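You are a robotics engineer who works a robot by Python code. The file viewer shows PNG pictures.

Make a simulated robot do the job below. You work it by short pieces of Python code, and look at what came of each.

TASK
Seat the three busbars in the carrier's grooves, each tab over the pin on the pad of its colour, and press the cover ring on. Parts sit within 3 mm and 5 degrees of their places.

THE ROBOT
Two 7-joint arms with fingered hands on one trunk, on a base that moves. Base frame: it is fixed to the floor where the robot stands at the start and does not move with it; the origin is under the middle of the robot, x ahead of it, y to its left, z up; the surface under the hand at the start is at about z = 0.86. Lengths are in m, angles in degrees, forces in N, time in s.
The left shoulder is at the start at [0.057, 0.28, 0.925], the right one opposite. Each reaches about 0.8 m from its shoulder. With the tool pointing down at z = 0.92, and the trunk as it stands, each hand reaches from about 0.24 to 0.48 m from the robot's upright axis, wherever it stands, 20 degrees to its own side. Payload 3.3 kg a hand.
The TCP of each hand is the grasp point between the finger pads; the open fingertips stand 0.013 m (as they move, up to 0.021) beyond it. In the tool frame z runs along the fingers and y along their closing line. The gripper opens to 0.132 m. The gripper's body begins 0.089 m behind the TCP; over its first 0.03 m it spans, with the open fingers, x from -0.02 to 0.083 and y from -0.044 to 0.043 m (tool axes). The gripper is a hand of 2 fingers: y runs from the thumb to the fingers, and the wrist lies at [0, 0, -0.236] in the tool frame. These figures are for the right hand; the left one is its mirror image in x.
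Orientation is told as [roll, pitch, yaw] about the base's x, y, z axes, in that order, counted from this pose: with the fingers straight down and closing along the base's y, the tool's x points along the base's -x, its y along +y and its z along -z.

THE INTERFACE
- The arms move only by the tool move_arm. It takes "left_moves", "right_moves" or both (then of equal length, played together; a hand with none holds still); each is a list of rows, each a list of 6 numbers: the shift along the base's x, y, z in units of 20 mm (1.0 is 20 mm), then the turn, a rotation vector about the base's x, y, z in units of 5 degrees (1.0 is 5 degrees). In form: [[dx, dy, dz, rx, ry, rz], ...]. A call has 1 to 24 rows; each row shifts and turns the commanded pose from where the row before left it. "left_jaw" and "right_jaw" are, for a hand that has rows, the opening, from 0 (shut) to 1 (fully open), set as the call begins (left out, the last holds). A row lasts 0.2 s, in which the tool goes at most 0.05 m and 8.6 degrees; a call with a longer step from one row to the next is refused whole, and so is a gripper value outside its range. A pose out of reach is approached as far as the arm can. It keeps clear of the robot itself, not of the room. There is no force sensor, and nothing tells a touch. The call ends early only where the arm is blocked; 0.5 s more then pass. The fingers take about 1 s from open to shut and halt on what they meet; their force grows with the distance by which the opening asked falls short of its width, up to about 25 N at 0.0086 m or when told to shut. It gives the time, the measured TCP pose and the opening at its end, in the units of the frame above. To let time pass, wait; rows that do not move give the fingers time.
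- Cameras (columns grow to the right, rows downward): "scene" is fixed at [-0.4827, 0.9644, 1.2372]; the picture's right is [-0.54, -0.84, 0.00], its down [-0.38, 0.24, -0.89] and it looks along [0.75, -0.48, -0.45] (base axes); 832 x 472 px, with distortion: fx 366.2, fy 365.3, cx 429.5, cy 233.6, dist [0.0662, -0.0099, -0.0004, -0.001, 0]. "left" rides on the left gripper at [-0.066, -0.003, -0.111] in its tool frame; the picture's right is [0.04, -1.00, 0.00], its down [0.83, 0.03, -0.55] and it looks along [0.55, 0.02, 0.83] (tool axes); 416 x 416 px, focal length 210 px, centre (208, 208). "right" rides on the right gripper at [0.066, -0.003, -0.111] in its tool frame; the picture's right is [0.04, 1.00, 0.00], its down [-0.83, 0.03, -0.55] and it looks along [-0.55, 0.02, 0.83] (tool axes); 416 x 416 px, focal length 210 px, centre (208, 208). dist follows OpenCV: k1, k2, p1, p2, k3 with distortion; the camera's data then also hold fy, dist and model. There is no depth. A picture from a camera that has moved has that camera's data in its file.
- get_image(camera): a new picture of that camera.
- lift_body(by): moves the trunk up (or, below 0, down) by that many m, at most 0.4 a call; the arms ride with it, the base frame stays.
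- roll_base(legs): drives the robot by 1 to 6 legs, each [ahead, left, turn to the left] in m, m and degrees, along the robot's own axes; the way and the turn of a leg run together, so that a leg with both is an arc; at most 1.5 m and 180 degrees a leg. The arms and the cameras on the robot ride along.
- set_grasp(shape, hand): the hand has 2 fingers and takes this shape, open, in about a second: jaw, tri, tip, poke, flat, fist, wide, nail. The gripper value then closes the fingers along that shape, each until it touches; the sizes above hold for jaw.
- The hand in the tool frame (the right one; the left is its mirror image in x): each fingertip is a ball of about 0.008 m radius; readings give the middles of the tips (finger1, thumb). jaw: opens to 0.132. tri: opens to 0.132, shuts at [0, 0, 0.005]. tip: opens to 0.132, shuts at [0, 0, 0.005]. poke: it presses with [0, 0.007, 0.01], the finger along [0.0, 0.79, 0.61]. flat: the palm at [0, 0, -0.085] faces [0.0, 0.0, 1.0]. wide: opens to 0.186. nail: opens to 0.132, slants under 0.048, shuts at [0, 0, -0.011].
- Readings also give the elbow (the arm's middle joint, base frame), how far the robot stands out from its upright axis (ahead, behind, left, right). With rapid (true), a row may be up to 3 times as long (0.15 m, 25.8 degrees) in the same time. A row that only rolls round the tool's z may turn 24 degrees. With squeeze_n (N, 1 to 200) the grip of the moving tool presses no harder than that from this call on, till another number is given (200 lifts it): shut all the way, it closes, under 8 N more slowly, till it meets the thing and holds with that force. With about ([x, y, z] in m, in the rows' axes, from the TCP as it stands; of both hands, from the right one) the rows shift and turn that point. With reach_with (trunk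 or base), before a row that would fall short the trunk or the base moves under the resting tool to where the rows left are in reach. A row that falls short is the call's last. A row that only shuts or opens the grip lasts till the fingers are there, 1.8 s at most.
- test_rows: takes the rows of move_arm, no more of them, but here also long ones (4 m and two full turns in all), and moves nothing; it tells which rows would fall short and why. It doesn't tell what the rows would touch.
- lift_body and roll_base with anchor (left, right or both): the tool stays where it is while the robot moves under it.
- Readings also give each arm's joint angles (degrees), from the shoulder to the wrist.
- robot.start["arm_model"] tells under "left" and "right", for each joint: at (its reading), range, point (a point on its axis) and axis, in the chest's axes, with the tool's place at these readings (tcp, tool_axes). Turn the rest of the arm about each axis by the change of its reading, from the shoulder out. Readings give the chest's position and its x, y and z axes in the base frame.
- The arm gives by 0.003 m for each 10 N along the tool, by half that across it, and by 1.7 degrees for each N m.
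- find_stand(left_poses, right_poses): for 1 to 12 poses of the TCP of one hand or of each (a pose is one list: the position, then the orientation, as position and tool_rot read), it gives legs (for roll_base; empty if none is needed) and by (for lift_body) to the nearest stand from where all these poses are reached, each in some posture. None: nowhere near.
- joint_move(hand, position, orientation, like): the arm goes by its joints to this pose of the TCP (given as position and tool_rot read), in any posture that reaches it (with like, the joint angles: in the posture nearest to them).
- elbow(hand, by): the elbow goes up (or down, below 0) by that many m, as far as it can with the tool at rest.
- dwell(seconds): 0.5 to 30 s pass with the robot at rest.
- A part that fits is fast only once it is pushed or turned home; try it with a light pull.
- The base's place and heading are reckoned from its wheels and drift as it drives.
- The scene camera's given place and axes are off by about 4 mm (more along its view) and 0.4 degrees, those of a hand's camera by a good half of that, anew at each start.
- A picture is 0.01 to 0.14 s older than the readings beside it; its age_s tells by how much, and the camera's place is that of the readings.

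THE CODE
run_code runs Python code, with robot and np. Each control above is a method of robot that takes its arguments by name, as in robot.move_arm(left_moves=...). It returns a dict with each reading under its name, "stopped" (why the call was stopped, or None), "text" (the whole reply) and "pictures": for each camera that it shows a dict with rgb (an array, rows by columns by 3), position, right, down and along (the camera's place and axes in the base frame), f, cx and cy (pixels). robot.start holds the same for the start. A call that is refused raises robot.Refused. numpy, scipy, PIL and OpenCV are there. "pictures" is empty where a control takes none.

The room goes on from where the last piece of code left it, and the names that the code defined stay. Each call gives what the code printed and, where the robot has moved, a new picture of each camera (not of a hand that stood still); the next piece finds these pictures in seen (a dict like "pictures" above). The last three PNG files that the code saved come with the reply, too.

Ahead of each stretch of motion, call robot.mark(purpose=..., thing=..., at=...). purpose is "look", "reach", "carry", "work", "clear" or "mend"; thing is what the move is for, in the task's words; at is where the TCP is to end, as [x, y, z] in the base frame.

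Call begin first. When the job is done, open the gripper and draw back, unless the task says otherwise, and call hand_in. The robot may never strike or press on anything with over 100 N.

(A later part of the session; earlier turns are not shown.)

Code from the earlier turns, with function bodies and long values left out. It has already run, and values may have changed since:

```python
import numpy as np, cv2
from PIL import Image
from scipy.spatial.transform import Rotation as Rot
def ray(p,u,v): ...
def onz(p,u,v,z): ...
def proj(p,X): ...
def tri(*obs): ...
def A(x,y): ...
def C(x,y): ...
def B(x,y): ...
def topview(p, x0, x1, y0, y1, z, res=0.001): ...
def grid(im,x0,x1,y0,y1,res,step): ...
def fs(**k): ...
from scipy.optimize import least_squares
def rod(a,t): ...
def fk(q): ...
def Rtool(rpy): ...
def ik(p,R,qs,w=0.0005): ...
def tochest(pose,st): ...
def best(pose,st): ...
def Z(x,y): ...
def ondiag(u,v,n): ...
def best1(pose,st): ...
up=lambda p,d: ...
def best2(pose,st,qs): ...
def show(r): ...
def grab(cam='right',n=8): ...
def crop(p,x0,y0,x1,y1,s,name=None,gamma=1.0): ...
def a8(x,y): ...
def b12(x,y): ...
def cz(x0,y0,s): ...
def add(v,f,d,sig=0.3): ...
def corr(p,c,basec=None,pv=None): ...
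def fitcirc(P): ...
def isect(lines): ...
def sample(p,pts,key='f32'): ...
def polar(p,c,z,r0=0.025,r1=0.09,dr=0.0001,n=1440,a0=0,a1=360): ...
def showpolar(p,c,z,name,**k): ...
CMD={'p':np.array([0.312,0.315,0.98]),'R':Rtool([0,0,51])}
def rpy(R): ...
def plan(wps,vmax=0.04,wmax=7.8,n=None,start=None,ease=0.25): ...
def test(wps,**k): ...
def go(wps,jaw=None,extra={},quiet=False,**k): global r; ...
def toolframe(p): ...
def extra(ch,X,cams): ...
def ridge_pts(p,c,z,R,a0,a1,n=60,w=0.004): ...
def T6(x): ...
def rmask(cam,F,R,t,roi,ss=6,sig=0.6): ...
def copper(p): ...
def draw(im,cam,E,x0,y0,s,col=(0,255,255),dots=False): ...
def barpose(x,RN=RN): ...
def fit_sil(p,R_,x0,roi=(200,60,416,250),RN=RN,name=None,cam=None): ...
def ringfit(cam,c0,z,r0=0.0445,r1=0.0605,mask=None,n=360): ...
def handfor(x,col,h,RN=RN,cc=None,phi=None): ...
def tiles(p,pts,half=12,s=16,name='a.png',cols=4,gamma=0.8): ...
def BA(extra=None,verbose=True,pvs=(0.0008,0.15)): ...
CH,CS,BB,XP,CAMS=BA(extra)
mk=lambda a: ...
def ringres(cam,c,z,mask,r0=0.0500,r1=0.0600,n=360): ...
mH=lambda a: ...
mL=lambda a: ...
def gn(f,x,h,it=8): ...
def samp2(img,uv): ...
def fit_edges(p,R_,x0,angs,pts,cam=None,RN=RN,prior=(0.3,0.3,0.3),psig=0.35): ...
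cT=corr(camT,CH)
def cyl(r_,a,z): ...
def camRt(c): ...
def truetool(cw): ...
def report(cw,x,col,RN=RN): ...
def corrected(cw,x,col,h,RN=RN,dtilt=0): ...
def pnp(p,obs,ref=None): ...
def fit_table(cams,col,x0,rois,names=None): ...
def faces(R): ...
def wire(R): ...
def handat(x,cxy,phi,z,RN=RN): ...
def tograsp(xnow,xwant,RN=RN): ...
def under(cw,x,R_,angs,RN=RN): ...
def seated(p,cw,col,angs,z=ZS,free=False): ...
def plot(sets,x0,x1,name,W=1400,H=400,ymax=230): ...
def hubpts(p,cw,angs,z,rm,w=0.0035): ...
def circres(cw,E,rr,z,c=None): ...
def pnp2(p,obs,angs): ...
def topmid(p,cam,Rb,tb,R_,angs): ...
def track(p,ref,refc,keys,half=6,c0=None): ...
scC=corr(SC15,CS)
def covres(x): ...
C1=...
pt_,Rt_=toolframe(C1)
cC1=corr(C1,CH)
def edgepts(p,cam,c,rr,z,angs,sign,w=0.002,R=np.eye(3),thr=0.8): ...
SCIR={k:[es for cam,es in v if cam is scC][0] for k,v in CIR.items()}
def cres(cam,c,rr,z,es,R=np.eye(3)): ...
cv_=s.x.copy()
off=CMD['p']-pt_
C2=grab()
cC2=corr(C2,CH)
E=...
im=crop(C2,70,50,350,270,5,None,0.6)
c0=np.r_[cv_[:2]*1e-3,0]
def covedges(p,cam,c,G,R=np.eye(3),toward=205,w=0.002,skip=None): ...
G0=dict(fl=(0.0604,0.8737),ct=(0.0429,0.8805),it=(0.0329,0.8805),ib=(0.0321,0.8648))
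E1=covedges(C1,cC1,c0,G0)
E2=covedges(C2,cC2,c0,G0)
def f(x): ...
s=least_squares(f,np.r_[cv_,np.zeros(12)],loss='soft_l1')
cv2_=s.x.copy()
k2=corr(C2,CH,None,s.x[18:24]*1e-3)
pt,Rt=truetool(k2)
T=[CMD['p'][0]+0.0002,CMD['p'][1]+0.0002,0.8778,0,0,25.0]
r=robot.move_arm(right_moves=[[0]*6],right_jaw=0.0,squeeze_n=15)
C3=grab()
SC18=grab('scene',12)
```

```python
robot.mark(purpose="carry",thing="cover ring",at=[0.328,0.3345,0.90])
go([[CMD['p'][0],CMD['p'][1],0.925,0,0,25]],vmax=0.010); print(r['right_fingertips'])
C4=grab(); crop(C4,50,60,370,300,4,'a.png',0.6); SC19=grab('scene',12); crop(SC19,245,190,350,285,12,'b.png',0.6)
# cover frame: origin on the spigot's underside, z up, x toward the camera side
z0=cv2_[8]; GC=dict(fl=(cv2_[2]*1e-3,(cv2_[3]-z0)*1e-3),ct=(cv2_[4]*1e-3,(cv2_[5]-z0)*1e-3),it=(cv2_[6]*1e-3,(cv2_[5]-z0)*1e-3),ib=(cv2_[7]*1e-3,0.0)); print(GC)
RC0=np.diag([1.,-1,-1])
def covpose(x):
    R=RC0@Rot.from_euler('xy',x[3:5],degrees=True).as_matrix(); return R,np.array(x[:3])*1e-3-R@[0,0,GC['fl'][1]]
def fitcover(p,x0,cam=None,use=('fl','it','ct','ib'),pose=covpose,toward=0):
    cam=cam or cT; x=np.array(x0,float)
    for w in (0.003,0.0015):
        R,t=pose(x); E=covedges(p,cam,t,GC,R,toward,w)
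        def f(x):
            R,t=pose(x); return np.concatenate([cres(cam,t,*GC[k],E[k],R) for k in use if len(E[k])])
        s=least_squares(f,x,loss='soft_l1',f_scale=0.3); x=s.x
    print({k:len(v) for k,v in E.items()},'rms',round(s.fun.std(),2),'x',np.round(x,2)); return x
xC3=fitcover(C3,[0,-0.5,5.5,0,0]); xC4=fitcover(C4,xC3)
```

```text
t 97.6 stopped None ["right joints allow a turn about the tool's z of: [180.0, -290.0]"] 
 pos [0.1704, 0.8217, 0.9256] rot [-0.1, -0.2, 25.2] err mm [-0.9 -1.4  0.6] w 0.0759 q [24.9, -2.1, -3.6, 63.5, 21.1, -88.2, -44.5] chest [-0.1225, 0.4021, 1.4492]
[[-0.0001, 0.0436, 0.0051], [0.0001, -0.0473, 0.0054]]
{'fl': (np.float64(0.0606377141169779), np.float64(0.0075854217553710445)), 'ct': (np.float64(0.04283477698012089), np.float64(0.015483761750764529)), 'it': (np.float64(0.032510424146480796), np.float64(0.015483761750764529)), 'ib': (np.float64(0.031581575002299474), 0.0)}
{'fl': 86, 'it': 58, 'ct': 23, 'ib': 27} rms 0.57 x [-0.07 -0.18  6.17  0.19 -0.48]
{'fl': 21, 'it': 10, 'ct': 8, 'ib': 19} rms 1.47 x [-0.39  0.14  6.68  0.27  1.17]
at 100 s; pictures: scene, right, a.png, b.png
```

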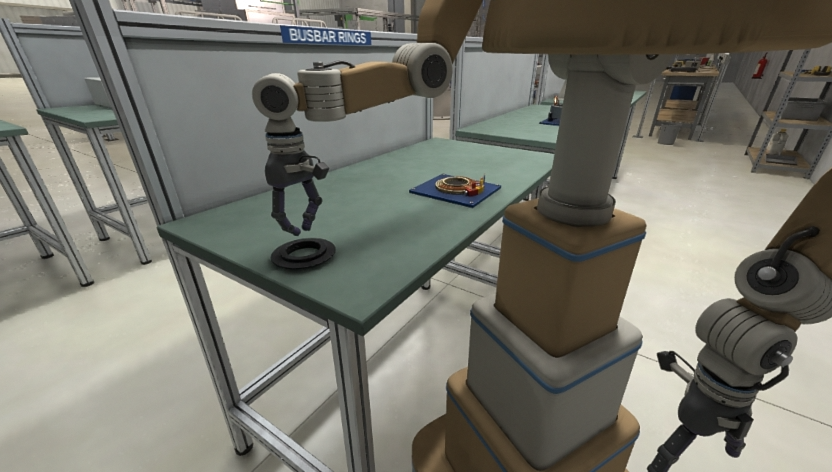

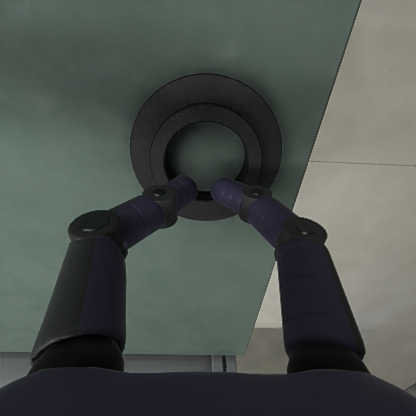

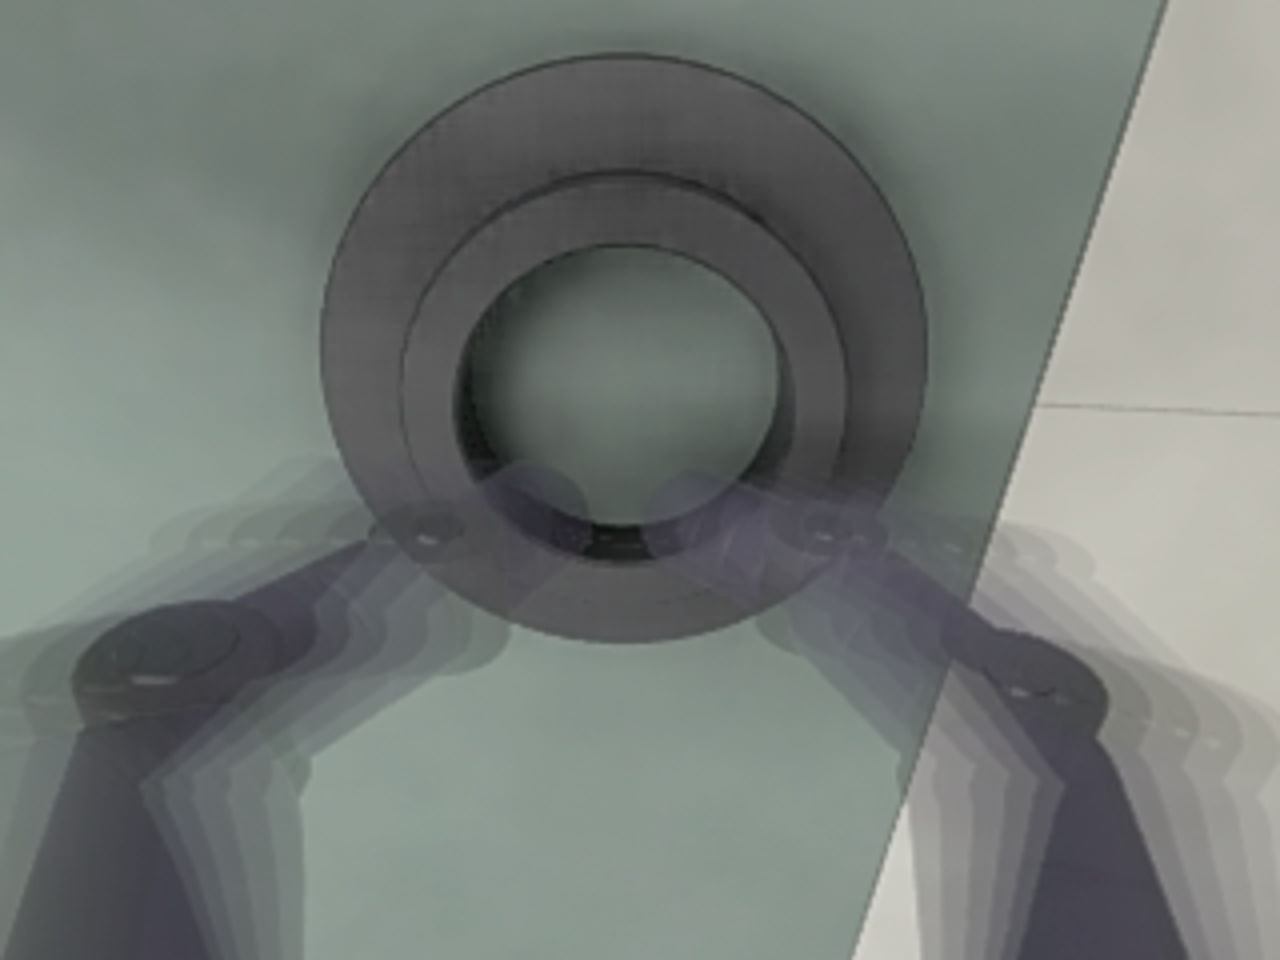

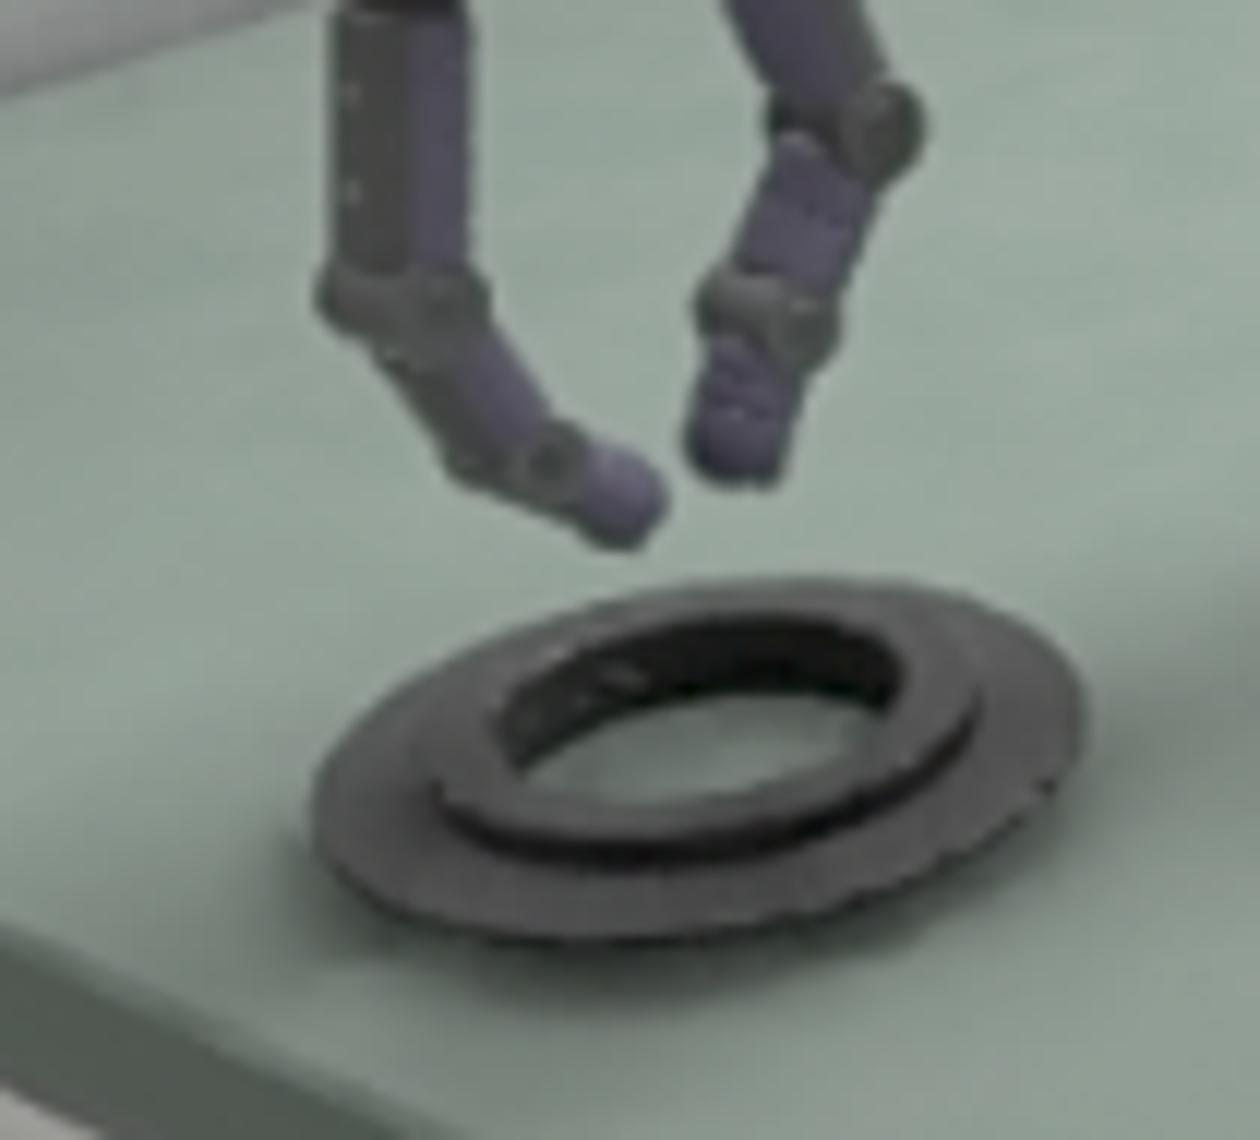

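```python
m5=cz(70,50,5)
Image.fromarray(np.hstack([crop(C2,55,160,115,220,12,None,0.6),crop(C2,295,165,355,225,12,None,0.6)])).save('a.png')
for ctr,es in [([0.0004,-0.075,0.0053],[m5(*e) for e in [(133,690),(120,650),(85,620),(45,608)]]),([0.0003,0.0738,0.005],[m5(*e) for e in [(1205,715),(1220,680),(1260,660),(1295,656)]])]:
    print([round(1e3*np.linalg.norm(np.cross(np.array(ctr)-ray(cT,*e)[0],ray(cT,*e)[1])),2) for e in es], proj(cT,ctr))
Image.fromarray(np.hstack([crop(SC18,315,220,345,255,24,None,0.5),crop(SC18,260,245,290,280,24,None,0.5)])).save('b.png')
C4=grab(); print(robot.get_image(camera='right').keys()); crop(C4,50,60,370,300,4,'c.png',0.6);
```

```text
[np.float64(7.67), np.float64(6.94), np.float64(7.19), np.float64(8.17)] [[ 82.2932 184.3961]]
[np.float64(5.64), np.float64(6.28), np.float64(7.25), np.float64(8.72)] [[320.3486 193.0216]]
dict_keys(['stopped', 'text', 'taken', 'pictures'])
at 100 s; pictures: a.png, b.png, c.png
```

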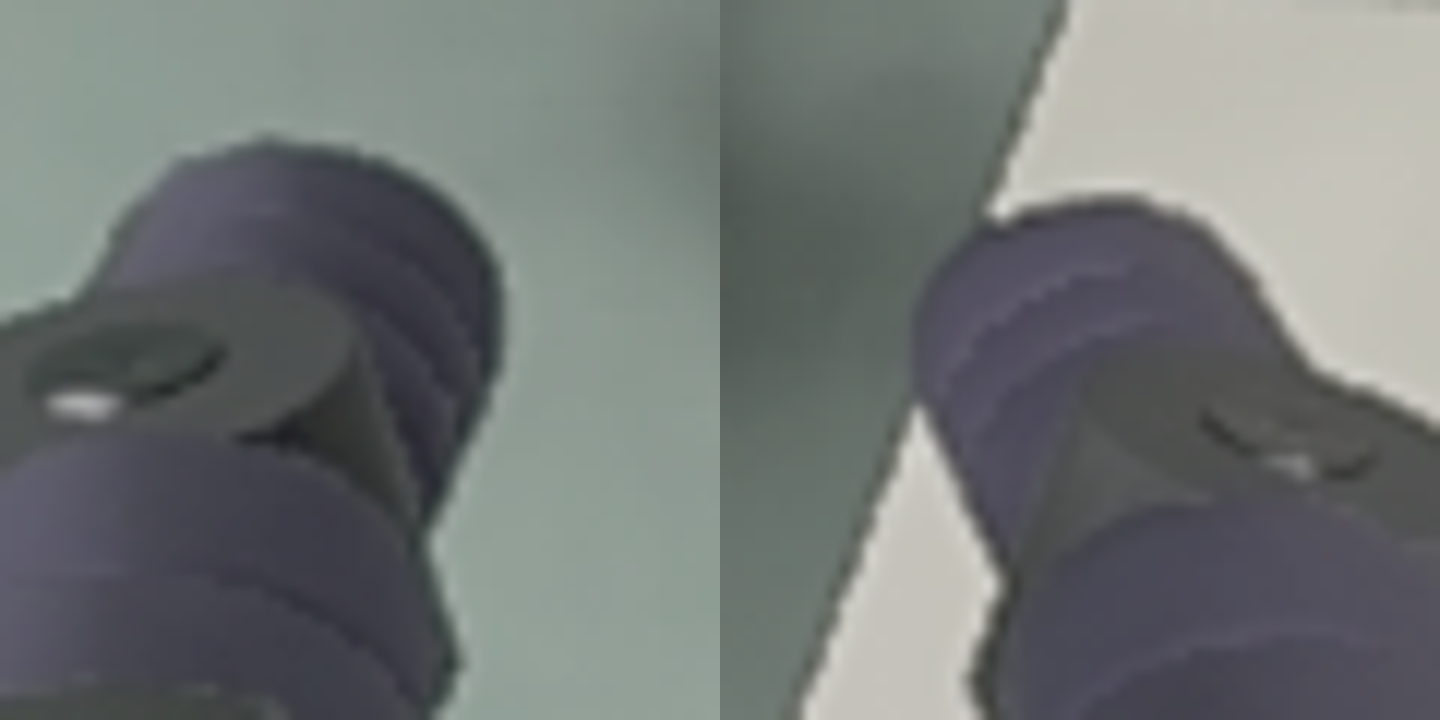

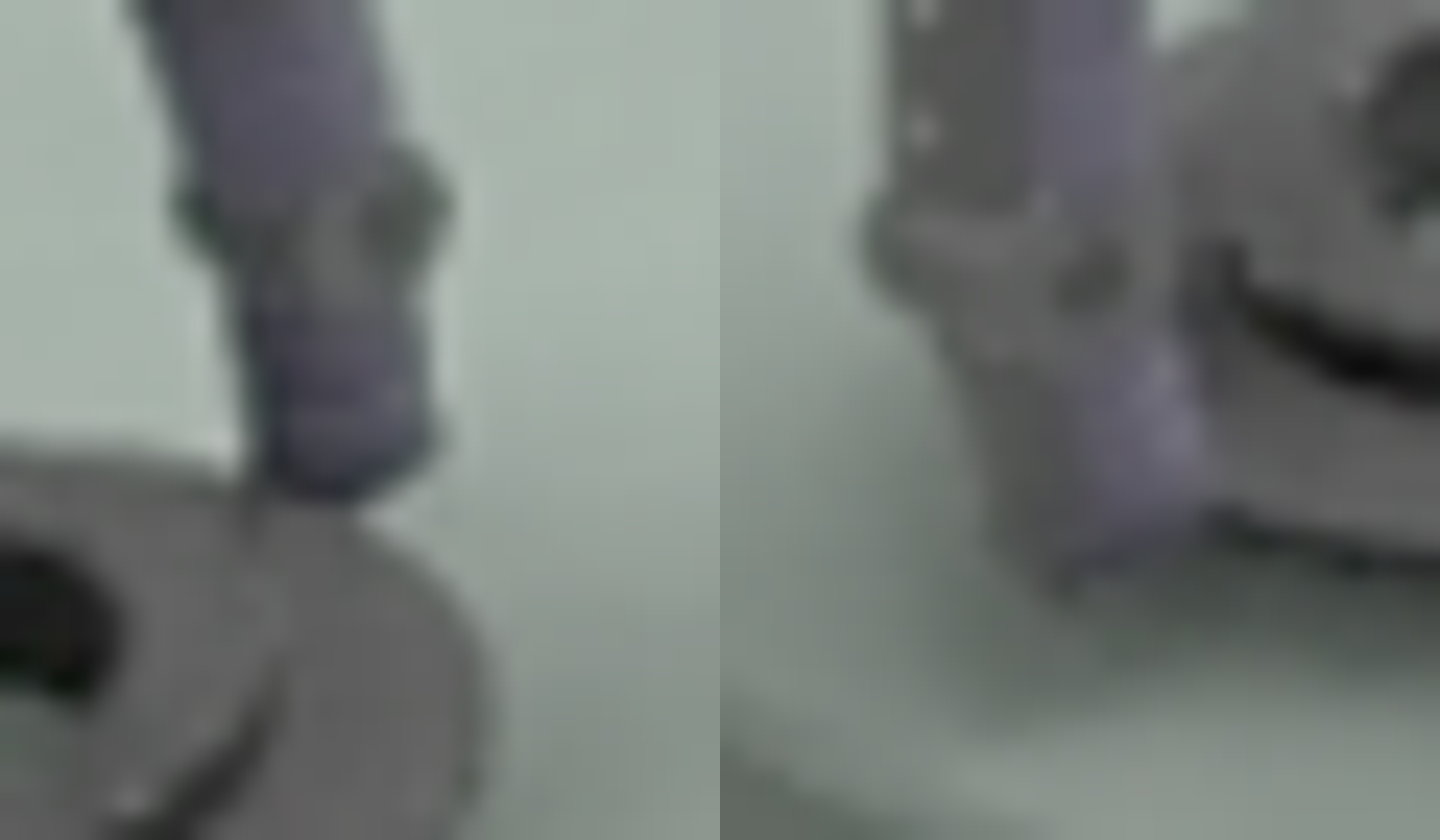

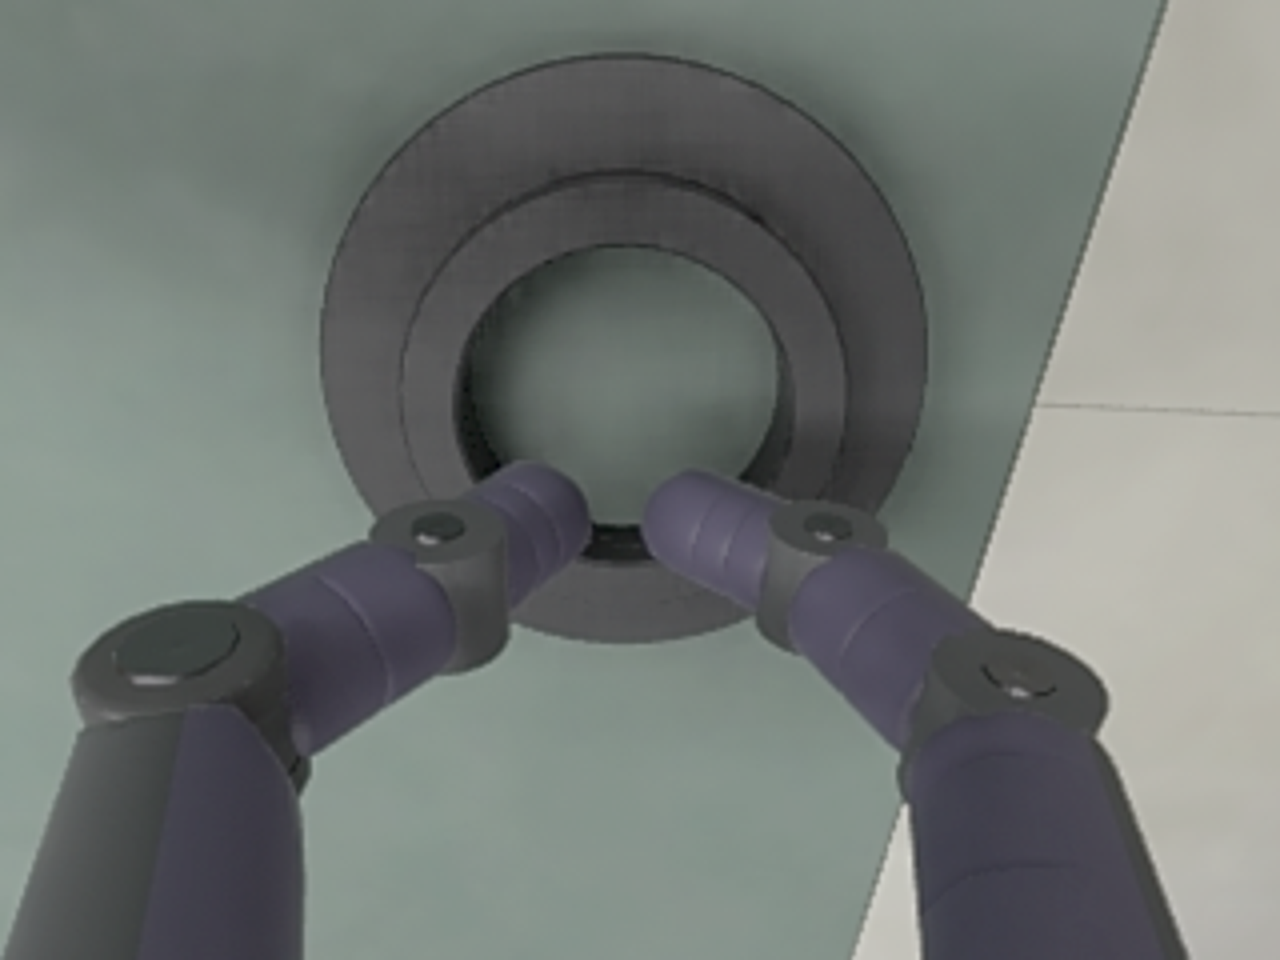

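```python
import inspect
print(CMD)
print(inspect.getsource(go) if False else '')
ps=grab('scene',4); ph=grab('right',3)
crop(ps,235,195,375,305,7,'s.png',1.0)
crop(ph,0,0,416,416,2,'h.png',1.0)
show(r)
```

```text
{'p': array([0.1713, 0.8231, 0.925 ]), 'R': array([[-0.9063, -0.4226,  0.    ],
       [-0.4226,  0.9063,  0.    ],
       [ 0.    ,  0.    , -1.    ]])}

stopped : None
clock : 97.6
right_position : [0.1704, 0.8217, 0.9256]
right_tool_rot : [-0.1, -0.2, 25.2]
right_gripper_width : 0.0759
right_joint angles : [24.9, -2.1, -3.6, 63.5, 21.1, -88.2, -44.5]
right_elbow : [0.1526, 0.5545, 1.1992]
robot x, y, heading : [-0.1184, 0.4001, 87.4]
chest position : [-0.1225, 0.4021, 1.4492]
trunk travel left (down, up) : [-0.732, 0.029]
at 100 s; pictures: s.png, h.png
```

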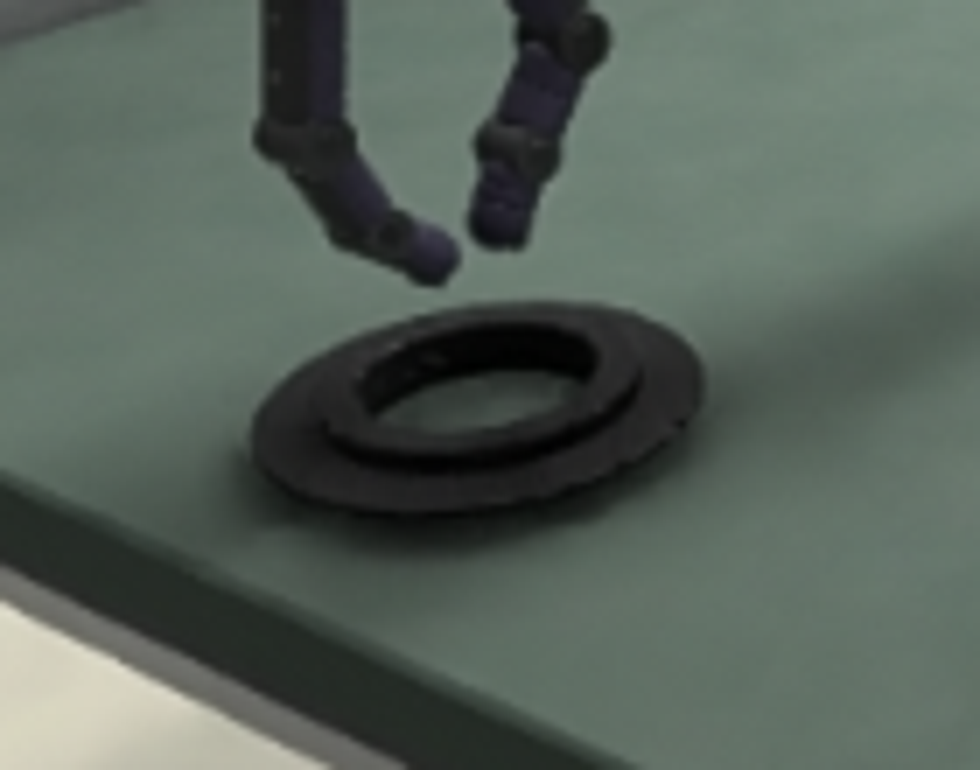

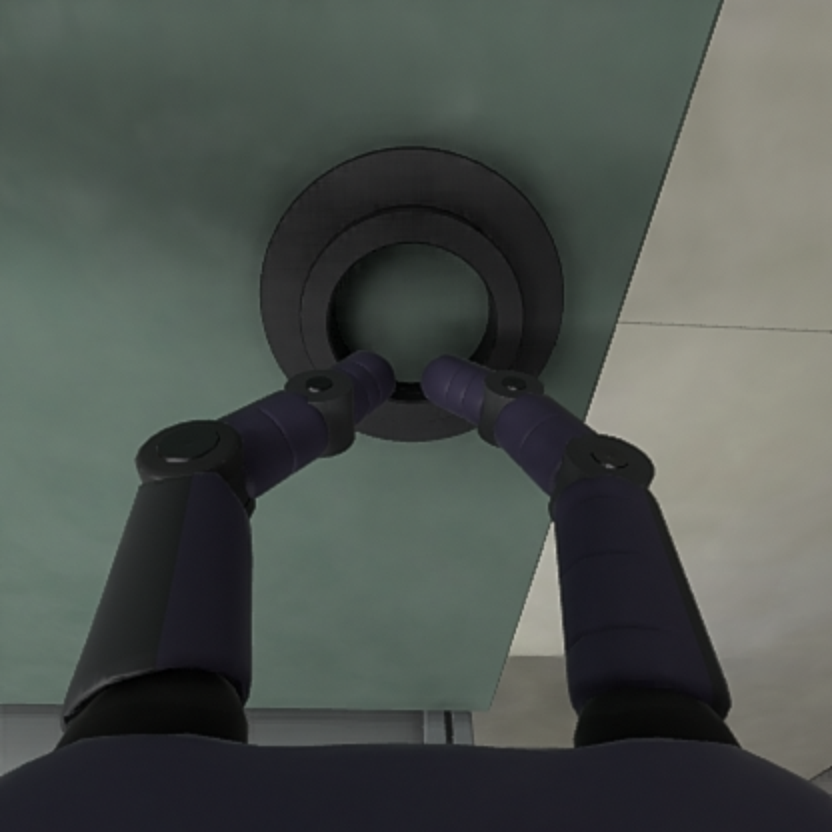

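```python
print(r['text'])
print(GC)
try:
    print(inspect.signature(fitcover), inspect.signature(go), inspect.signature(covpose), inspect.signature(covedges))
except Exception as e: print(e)
out=fitcover(ph,[0,0,53,0,0])
print(out if not isinstance(out,tuple) else out[0])
```

```text
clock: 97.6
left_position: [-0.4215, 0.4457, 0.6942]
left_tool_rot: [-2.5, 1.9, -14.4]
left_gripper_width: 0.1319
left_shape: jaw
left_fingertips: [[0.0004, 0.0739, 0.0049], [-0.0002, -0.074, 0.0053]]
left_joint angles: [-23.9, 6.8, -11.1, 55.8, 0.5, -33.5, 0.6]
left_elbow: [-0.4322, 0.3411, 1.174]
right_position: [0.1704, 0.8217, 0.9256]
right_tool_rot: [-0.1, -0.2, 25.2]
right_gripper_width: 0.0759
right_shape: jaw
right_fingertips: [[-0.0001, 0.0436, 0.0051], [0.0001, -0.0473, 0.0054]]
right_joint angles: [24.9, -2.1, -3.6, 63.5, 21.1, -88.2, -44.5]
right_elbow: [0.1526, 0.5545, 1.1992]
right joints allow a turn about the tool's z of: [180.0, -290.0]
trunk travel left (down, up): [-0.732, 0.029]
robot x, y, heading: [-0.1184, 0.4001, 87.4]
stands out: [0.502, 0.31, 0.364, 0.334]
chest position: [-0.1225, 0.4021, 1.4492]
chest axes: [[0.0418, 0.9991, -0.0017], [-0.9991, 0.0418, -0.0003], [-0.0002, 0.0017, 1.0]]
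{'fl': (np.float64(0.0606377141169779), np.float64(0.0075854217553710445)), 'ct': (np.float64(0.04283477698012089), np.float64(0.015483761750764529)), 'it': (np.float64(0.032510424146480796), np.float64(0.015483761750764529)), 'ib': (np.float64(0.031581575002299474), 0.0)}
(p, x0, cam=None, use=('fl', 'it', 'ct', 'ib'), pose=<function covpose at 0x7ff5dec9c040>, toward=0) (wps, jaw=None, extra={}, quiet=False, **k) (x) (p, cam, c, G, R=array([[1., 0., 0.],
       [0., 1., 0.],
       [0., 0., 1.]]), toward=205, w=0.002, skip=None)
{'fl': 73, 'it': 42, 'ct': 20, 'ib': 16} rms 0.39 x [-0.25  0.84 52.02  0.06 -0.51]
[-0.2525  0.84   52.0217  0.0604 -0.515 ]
at 100 s; pictures: none, as the robot has not moved
```

```python
from PIL import Image, ImageDraw
cs=corr(ps,CS)
Rm=CMD['R']; pm=CMD['p']
rr=robot.get_image(camera='right')
print([ (k,rr[k]) for k in rr if 'finger' in k or 'width' in k or 'right_position' in k])
tips=np.array(rr['right_fingertips']) if 'right_fingertips' in rr else np.array([[0,0.0135,0.005],[0,-0.0135,0.005]])
x0,y0,s=250,205,11
im=Image.fromarray(np.clip(ps['rgb'][y0:y0+80,x0:x0+100].astype(float)*1.6,0,255).astype(np.uint8)).resize((100*s,80*s),Image.BICUBIC)
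d=ImageDraw.Draw(im)
def P(X): 
    u=np.array(proj(cs,np.array(X))).ravel(); return ((u[0]-x0+0.5)*s,(u[1]-y0+0.5)*s)
for t in tips:
    X=pm+Rm@t; u=P(X); rad=0.008*366/np.linalg.norm(X-cs['position'])*s
    d.ellipse([u[0]-rad,u[1]-rad,u[0]+rad,u[1]+rad],outline=(255,255,0))
c=pm+Rm@np.array([-0.00025,0.00084,0])
for z,col in((0.873,(255,0,0)),(0.8685,(0,255,255))):
    d.line([P([c[0]+0.06*np.cos(a),c[1]+0.06*np.sin(a),z]) for a in np.linspace(0,2*np.pi,90)],fill=col)
im.save('s.png')
```

```text
[]
at 100 s; pictures: s.png
```

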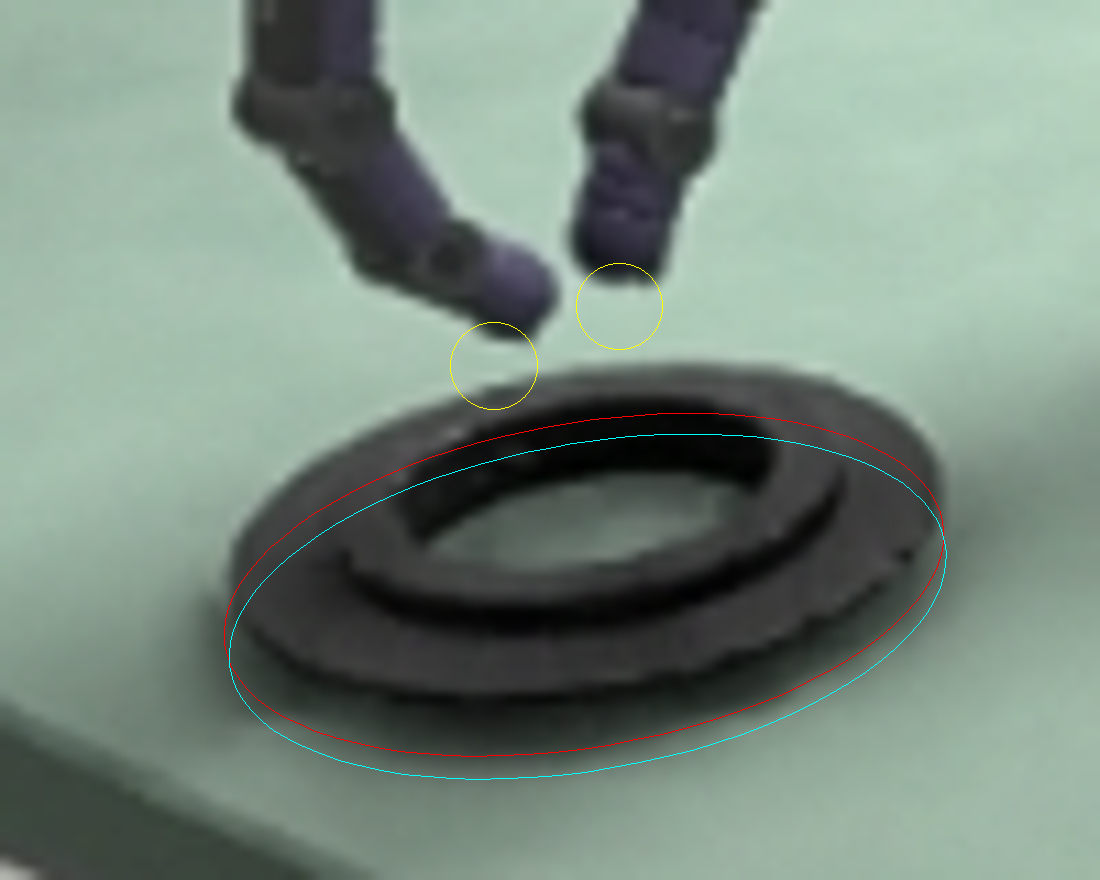

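```python
c=pm+Rm@np.array([0,0.0006,0])
robot.mark(purpose="mend",thing="cover ring",at=[float(c[0]),float(c[1]),0.8735])
zs=[0.923,0.919,0.914,0.908,0.901,0.893,0.885,0.878,0.8735]
rows=[];pz=CMD['p'].copy()
for i,z in enumerate(zs):
    t=np.array([c[0],c[1],z]); rows.append(list((t-pz)/0.02)+[0,0,0]); pz=t
r=robot.move_arm(right_moves=rows,right_jaw=1.0,squeeze_n=200)
CMD['p']=pz
show(r); print(r['right_fingertips'])
ps=grab('scene',4); ph=grab('right',3); C5=ph
crop(ps,250,205,350,285,10,'s.png',0.7)
crop(ph,0,0,416,416,2,'h.png',0.8)
print(fitcover(ph,[0,0,2,0,0]))
```

```text
stopped : None
clock : 102.3
right_position : [0.1706, 0.8246, 0.8741]
right_tool_rot : [-0.1, -0.1, 25.2]
right_gripper_width : 0.1318
right_joint angles : [28.7, -3.8, 1.9, 46.3, 16.2, -74.2, -43.1]
right_elbow : [0.1514, 0.5738, 1.2061]
robot x, y, heading : [-0.1184, 0.4001, 87.4]
chest position : [-0.1225, 0.4022, 1.4492]
trunk travel left (down, up) : [-0.732, 0.029]
[[0.0002, 0.0737, 0.0046], [-0.0003, -0.0744, 0.0055]]
{'fl': 86, 'it': 62, 'ct': 22, 'ib': 25} rms 0.5 x [ 0.18 -0.48  1.56  0.01 -0.37]
[ 0.1818 -0.4812  1.5602  0.0131 -0.3744]
at 102 s; pictures: scene, right, s.png, h.png
```

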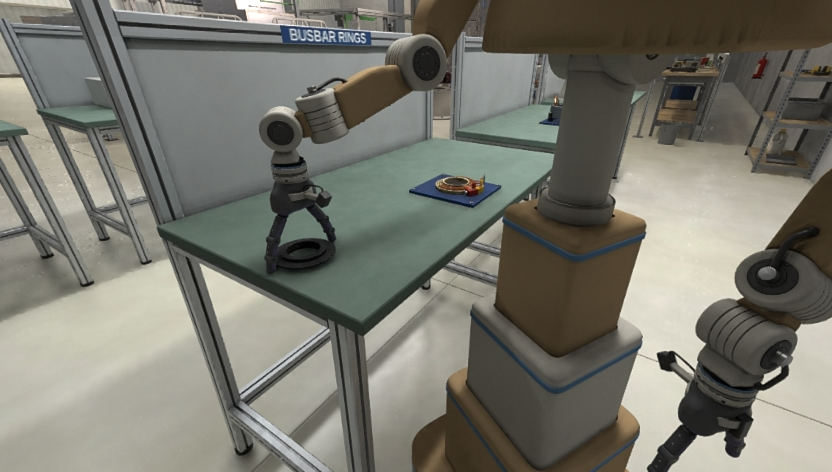

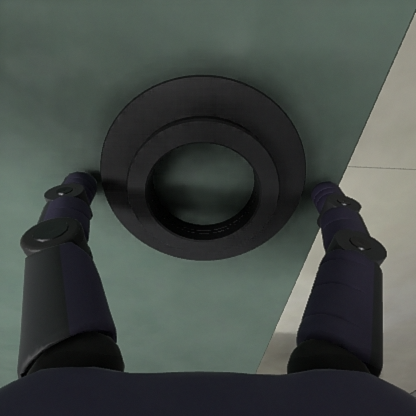

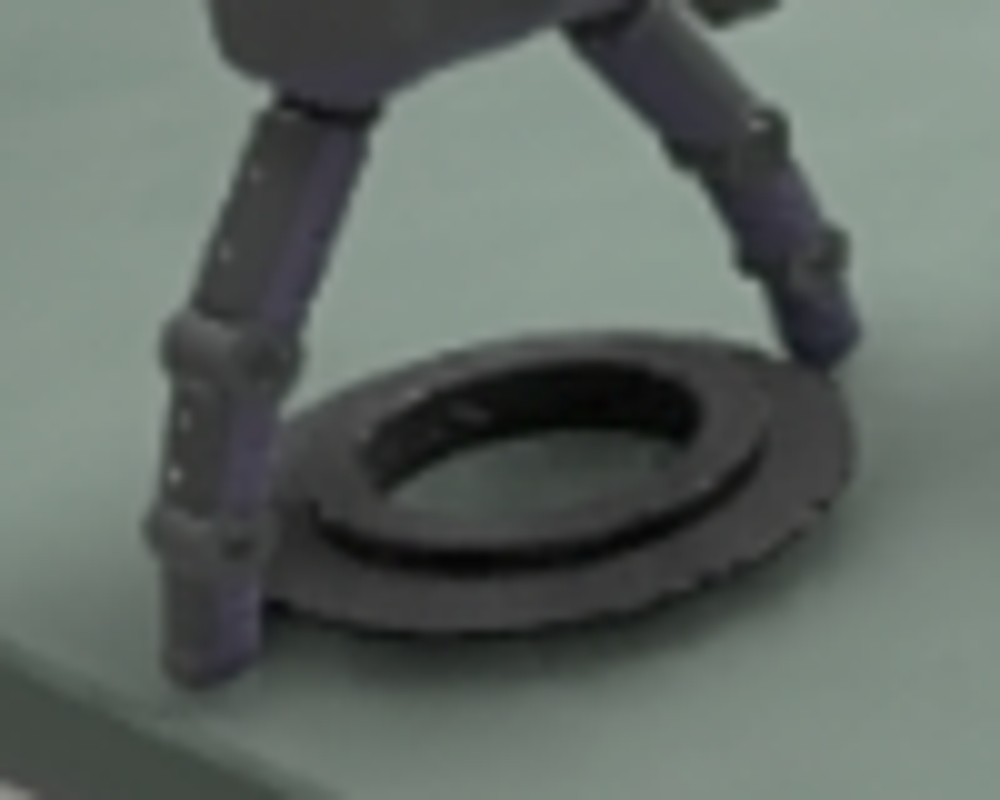

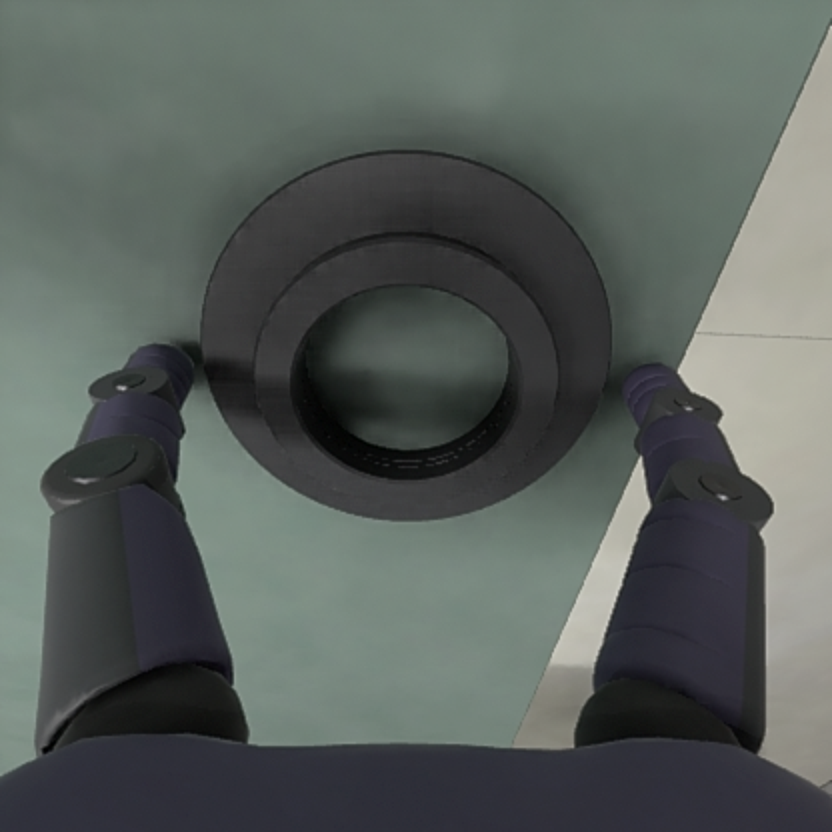

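```python
cs=corr(ps,CS); pm=CMD['p']; Rm=CMD['R']
tips=np.array([[0,0.074,0.005],[0,-0.0745,0.005]])
x0,y0,s=255,225,12
def mk(shift,zs):
    im=Image.fromarray((255*np.clip(ps['rgb'][y0:y0+60,x0:x0+90].astype(float)/255*1.7,0,1)**0.8).astype(np.uint8)).resize((90*s,60*s),Image.BICUBIC)
    d=ImageDraw.Draw(im)
    def P(X):
        u=np.array(proj(cs,np.array(X)+shift)).ravel(); return ((u[0]-x0+0.5)*s,(u[1]-y0+0.5)*s)
    for t in tips:
        X=pm+Rm@t; u=P(X); rad=0.008*366/((X-cs['position'])@cs['along'])*s*1.03
        d.ellipse([u[0]-rad,u[1]-rad,u[0]+rad,u[1]+rad],outline=(255,255,0))
    c=pm+Rm@np.array([0.0002,-0.0005,0])
    for z,col in zs:
        d.line([P([c[0]+0.06*np.cos(a),c[1]+0.06*np.sin(a),z]) for a in np.linspace(0,2*np.pi,90)],fill=col)
    return im
sh=-0.0135*np.array(cs['down'])-0.001*np.array(cs['right'])
mk(sh,[(0.8685,(0,255,255))]).save('s.png')
mk(sh*0+np.array([0,0,10.]),[]).save('s2.png')
```

```text
at 102 s; pictures: s.png, s2.png
```

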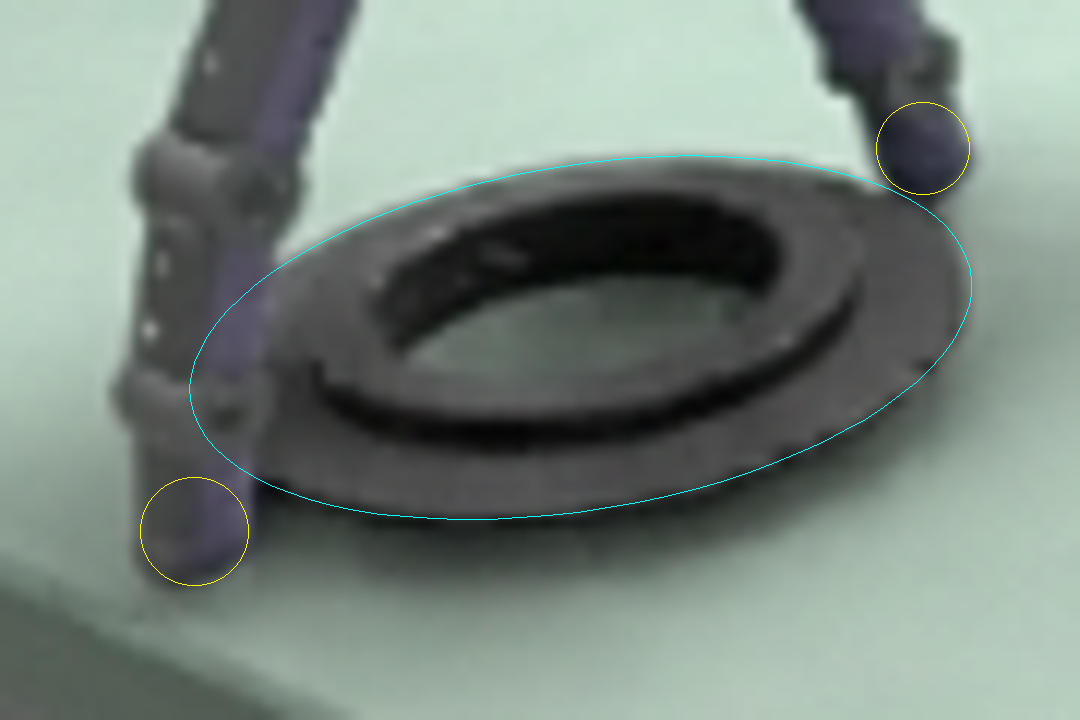

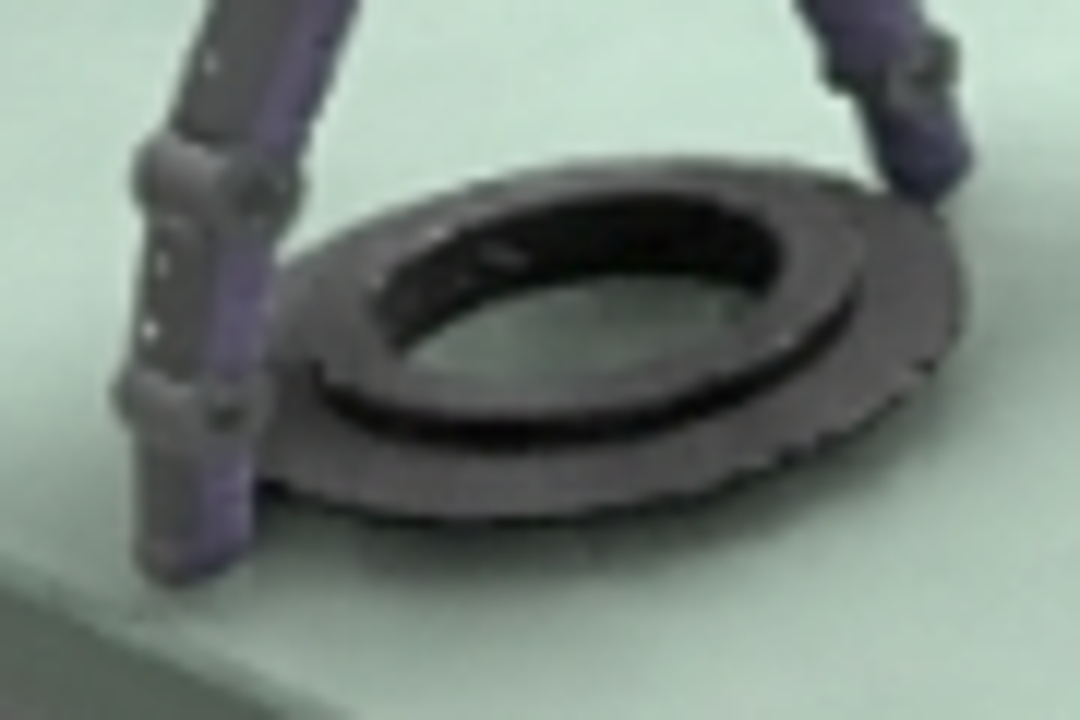

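```python
r=robot.move_arm(right_moves=[[0,0,-0.0013/0.02,0,0,0]]); CMD['p']=CMD['p']+np.array([0,0,-0.0013])
print(r['right_position'],r['right_fingertips'])
r=robot.move_arm(right_moves=[[0]*6],right_jaw=0.0,squeeze_n=20)
show(r); print(r['right_fingertips'])
ps=grab('scene',4); ph=grab('right',3); C6=ph
crop(ps,255,225,345,285,12,'s.png',0.7)
crop(ph,0,0,416,416,2,'h.png',0.8)
print(fitcover(ph,[0,0,1,0,0]))
```

```text
[0.171, 0.8231, 0.8716] [[0.0002, 0.0737, 0.0046], [-0.0003, -0.0744, 0.0055]]
stopped : None
clock : 103.5
right_position : [0.171, 0.823, 0.8715]
right_tool_rot : [-0.1, -0.1, 25.2]
right_gripper_width : 0.1189
right_joint angles : [28.7, -3.8, 1.9, 46.0, 16.1, -73.8, -43.0]
right_elbow : [0.1505, 0.5746, 1.2089]
robot x, y, heading : [-0.1184, 0.4001, 87.4]
chest position : [-0.1225, 0.402, 1.4492]
trunk travel left (down, up) : [-0.732, 0.029]
[[-0.0004, 0.0669, 0.0048], [0.0006, -0.0687, 0.0042]]
{'fl': 85, 'it': 65, 'ct': 19, 'ib': 24} rms 0.61 x [ 0.3   0.68 -0.1   0.11 -0.42]
[ 0.3026  0.6842 -0.1014  0.1053 -0.4162]
at 103 s; pictures: scene, right, s.png, h.png
```

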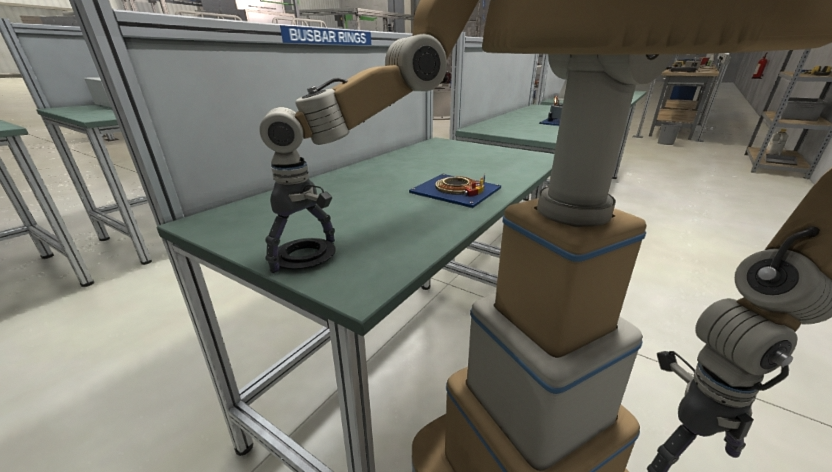

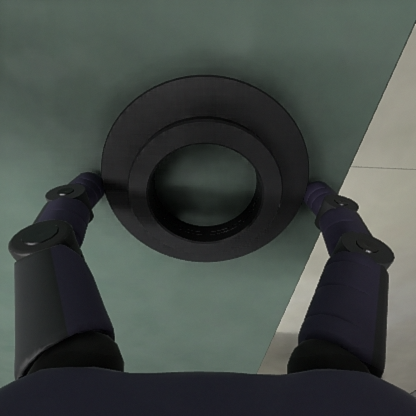

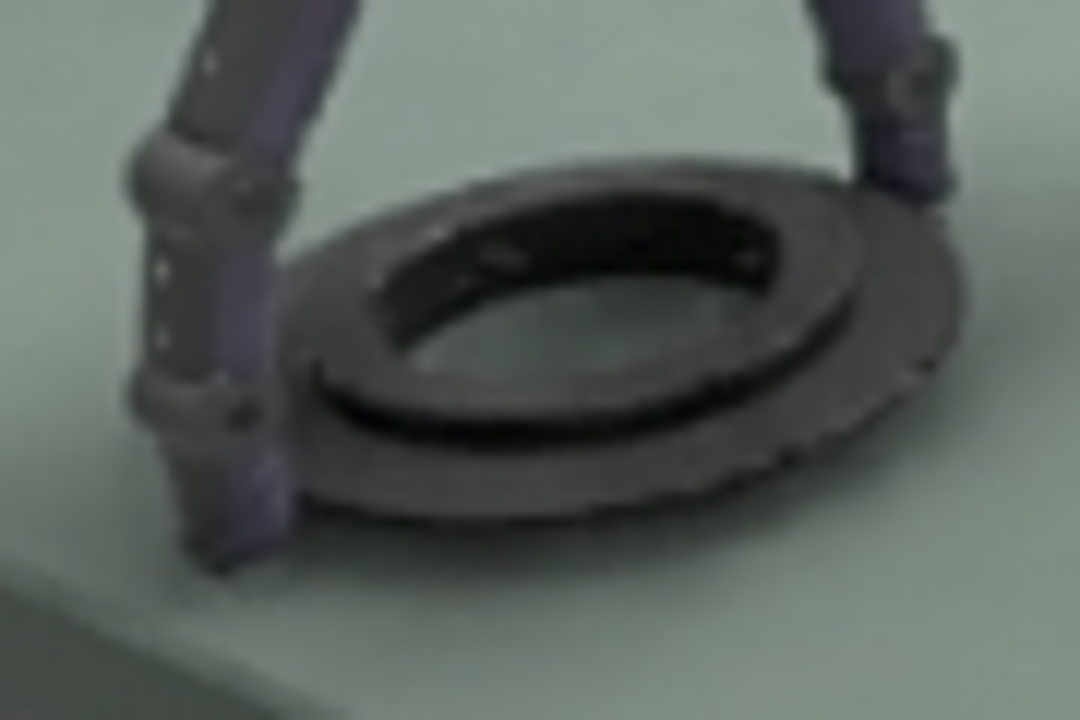

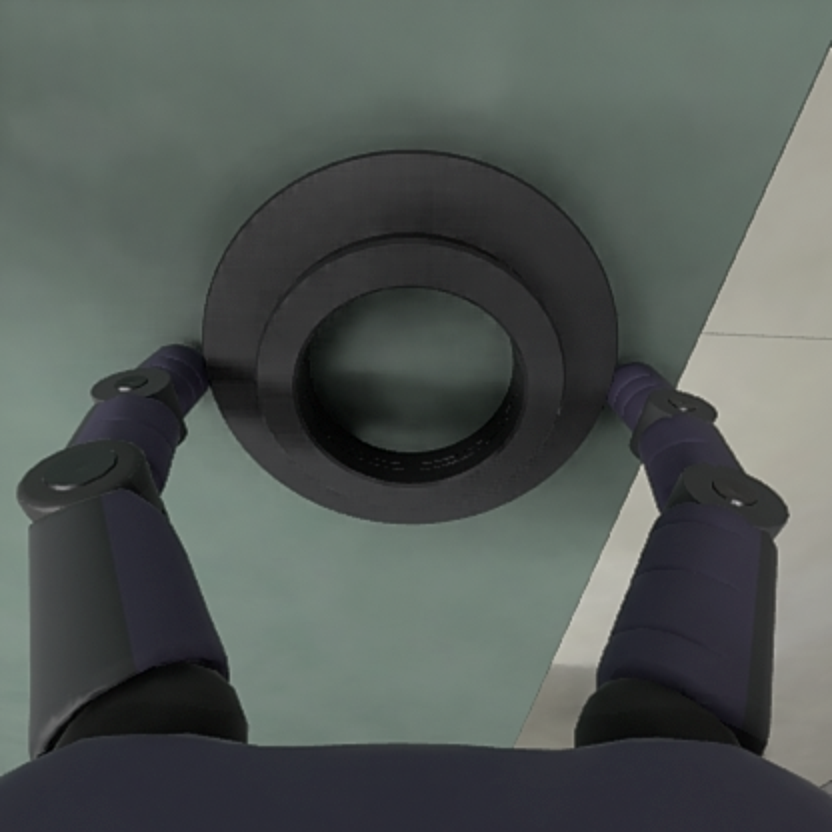

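```python
robot.mark(purpose="carry",thing="cover ring",at=[0.3278,0.3345,0.94])
dz=[0.001,0.002,0.004,0.006,0.008,0.008,0.006]
r=robot.move_arm(right_moves=[[0,0,d/0.02,0,0,0] for d in dz]); CMD['p']=CMD['p']+np.array([0,0,sum(dz)])
show(r); print(r['right_fingertips'], CMD['p'])
ps=grab('scene',4); ph=grab('right',3); C7=ph
crop(ps,250,205,350,285,10,'s.png',0.7)
crop(ph,0,0,416,416,2,'h.png',0.8)
print(fitcover(ph,[0,0,1,0,0]))
```

```text
stopped : None
clock : 105.3
right_position : [0.1708, 0.8228, 0.907]
right_tool_rot : [-0.1, -0.2, 25.2]
right_gripper_width : 0.116
right_joint angles : [25.7, -2.9, -1.7, 58.4, 19.1, -83.6, -43.9]
right_elbow : [0.148, 0.5611, 1.2016]
robot x, y, heading : [-0.1184, 0.4001, 87.4]
chest position : [-0.1224, 0.402, 1.4492]
trunk travel left (down, up) : [-0.732, 0.029]
[[0.0006, 0.065, 0.0063], [-0.0002, -0.0677, 0.0053]] [0.171  0.8236 0.9072]
{'fl': 85, 'it': 62, 'ct': 21, 'ib': 30} rms 0.55 x [-0.81  0.33  0.76 -0.02 -1.46]
[-0.8093  0.3309  0.7603 -0.0167 -1.4602]
at 105 s; pictures: scene, right, s.png, h.png
```

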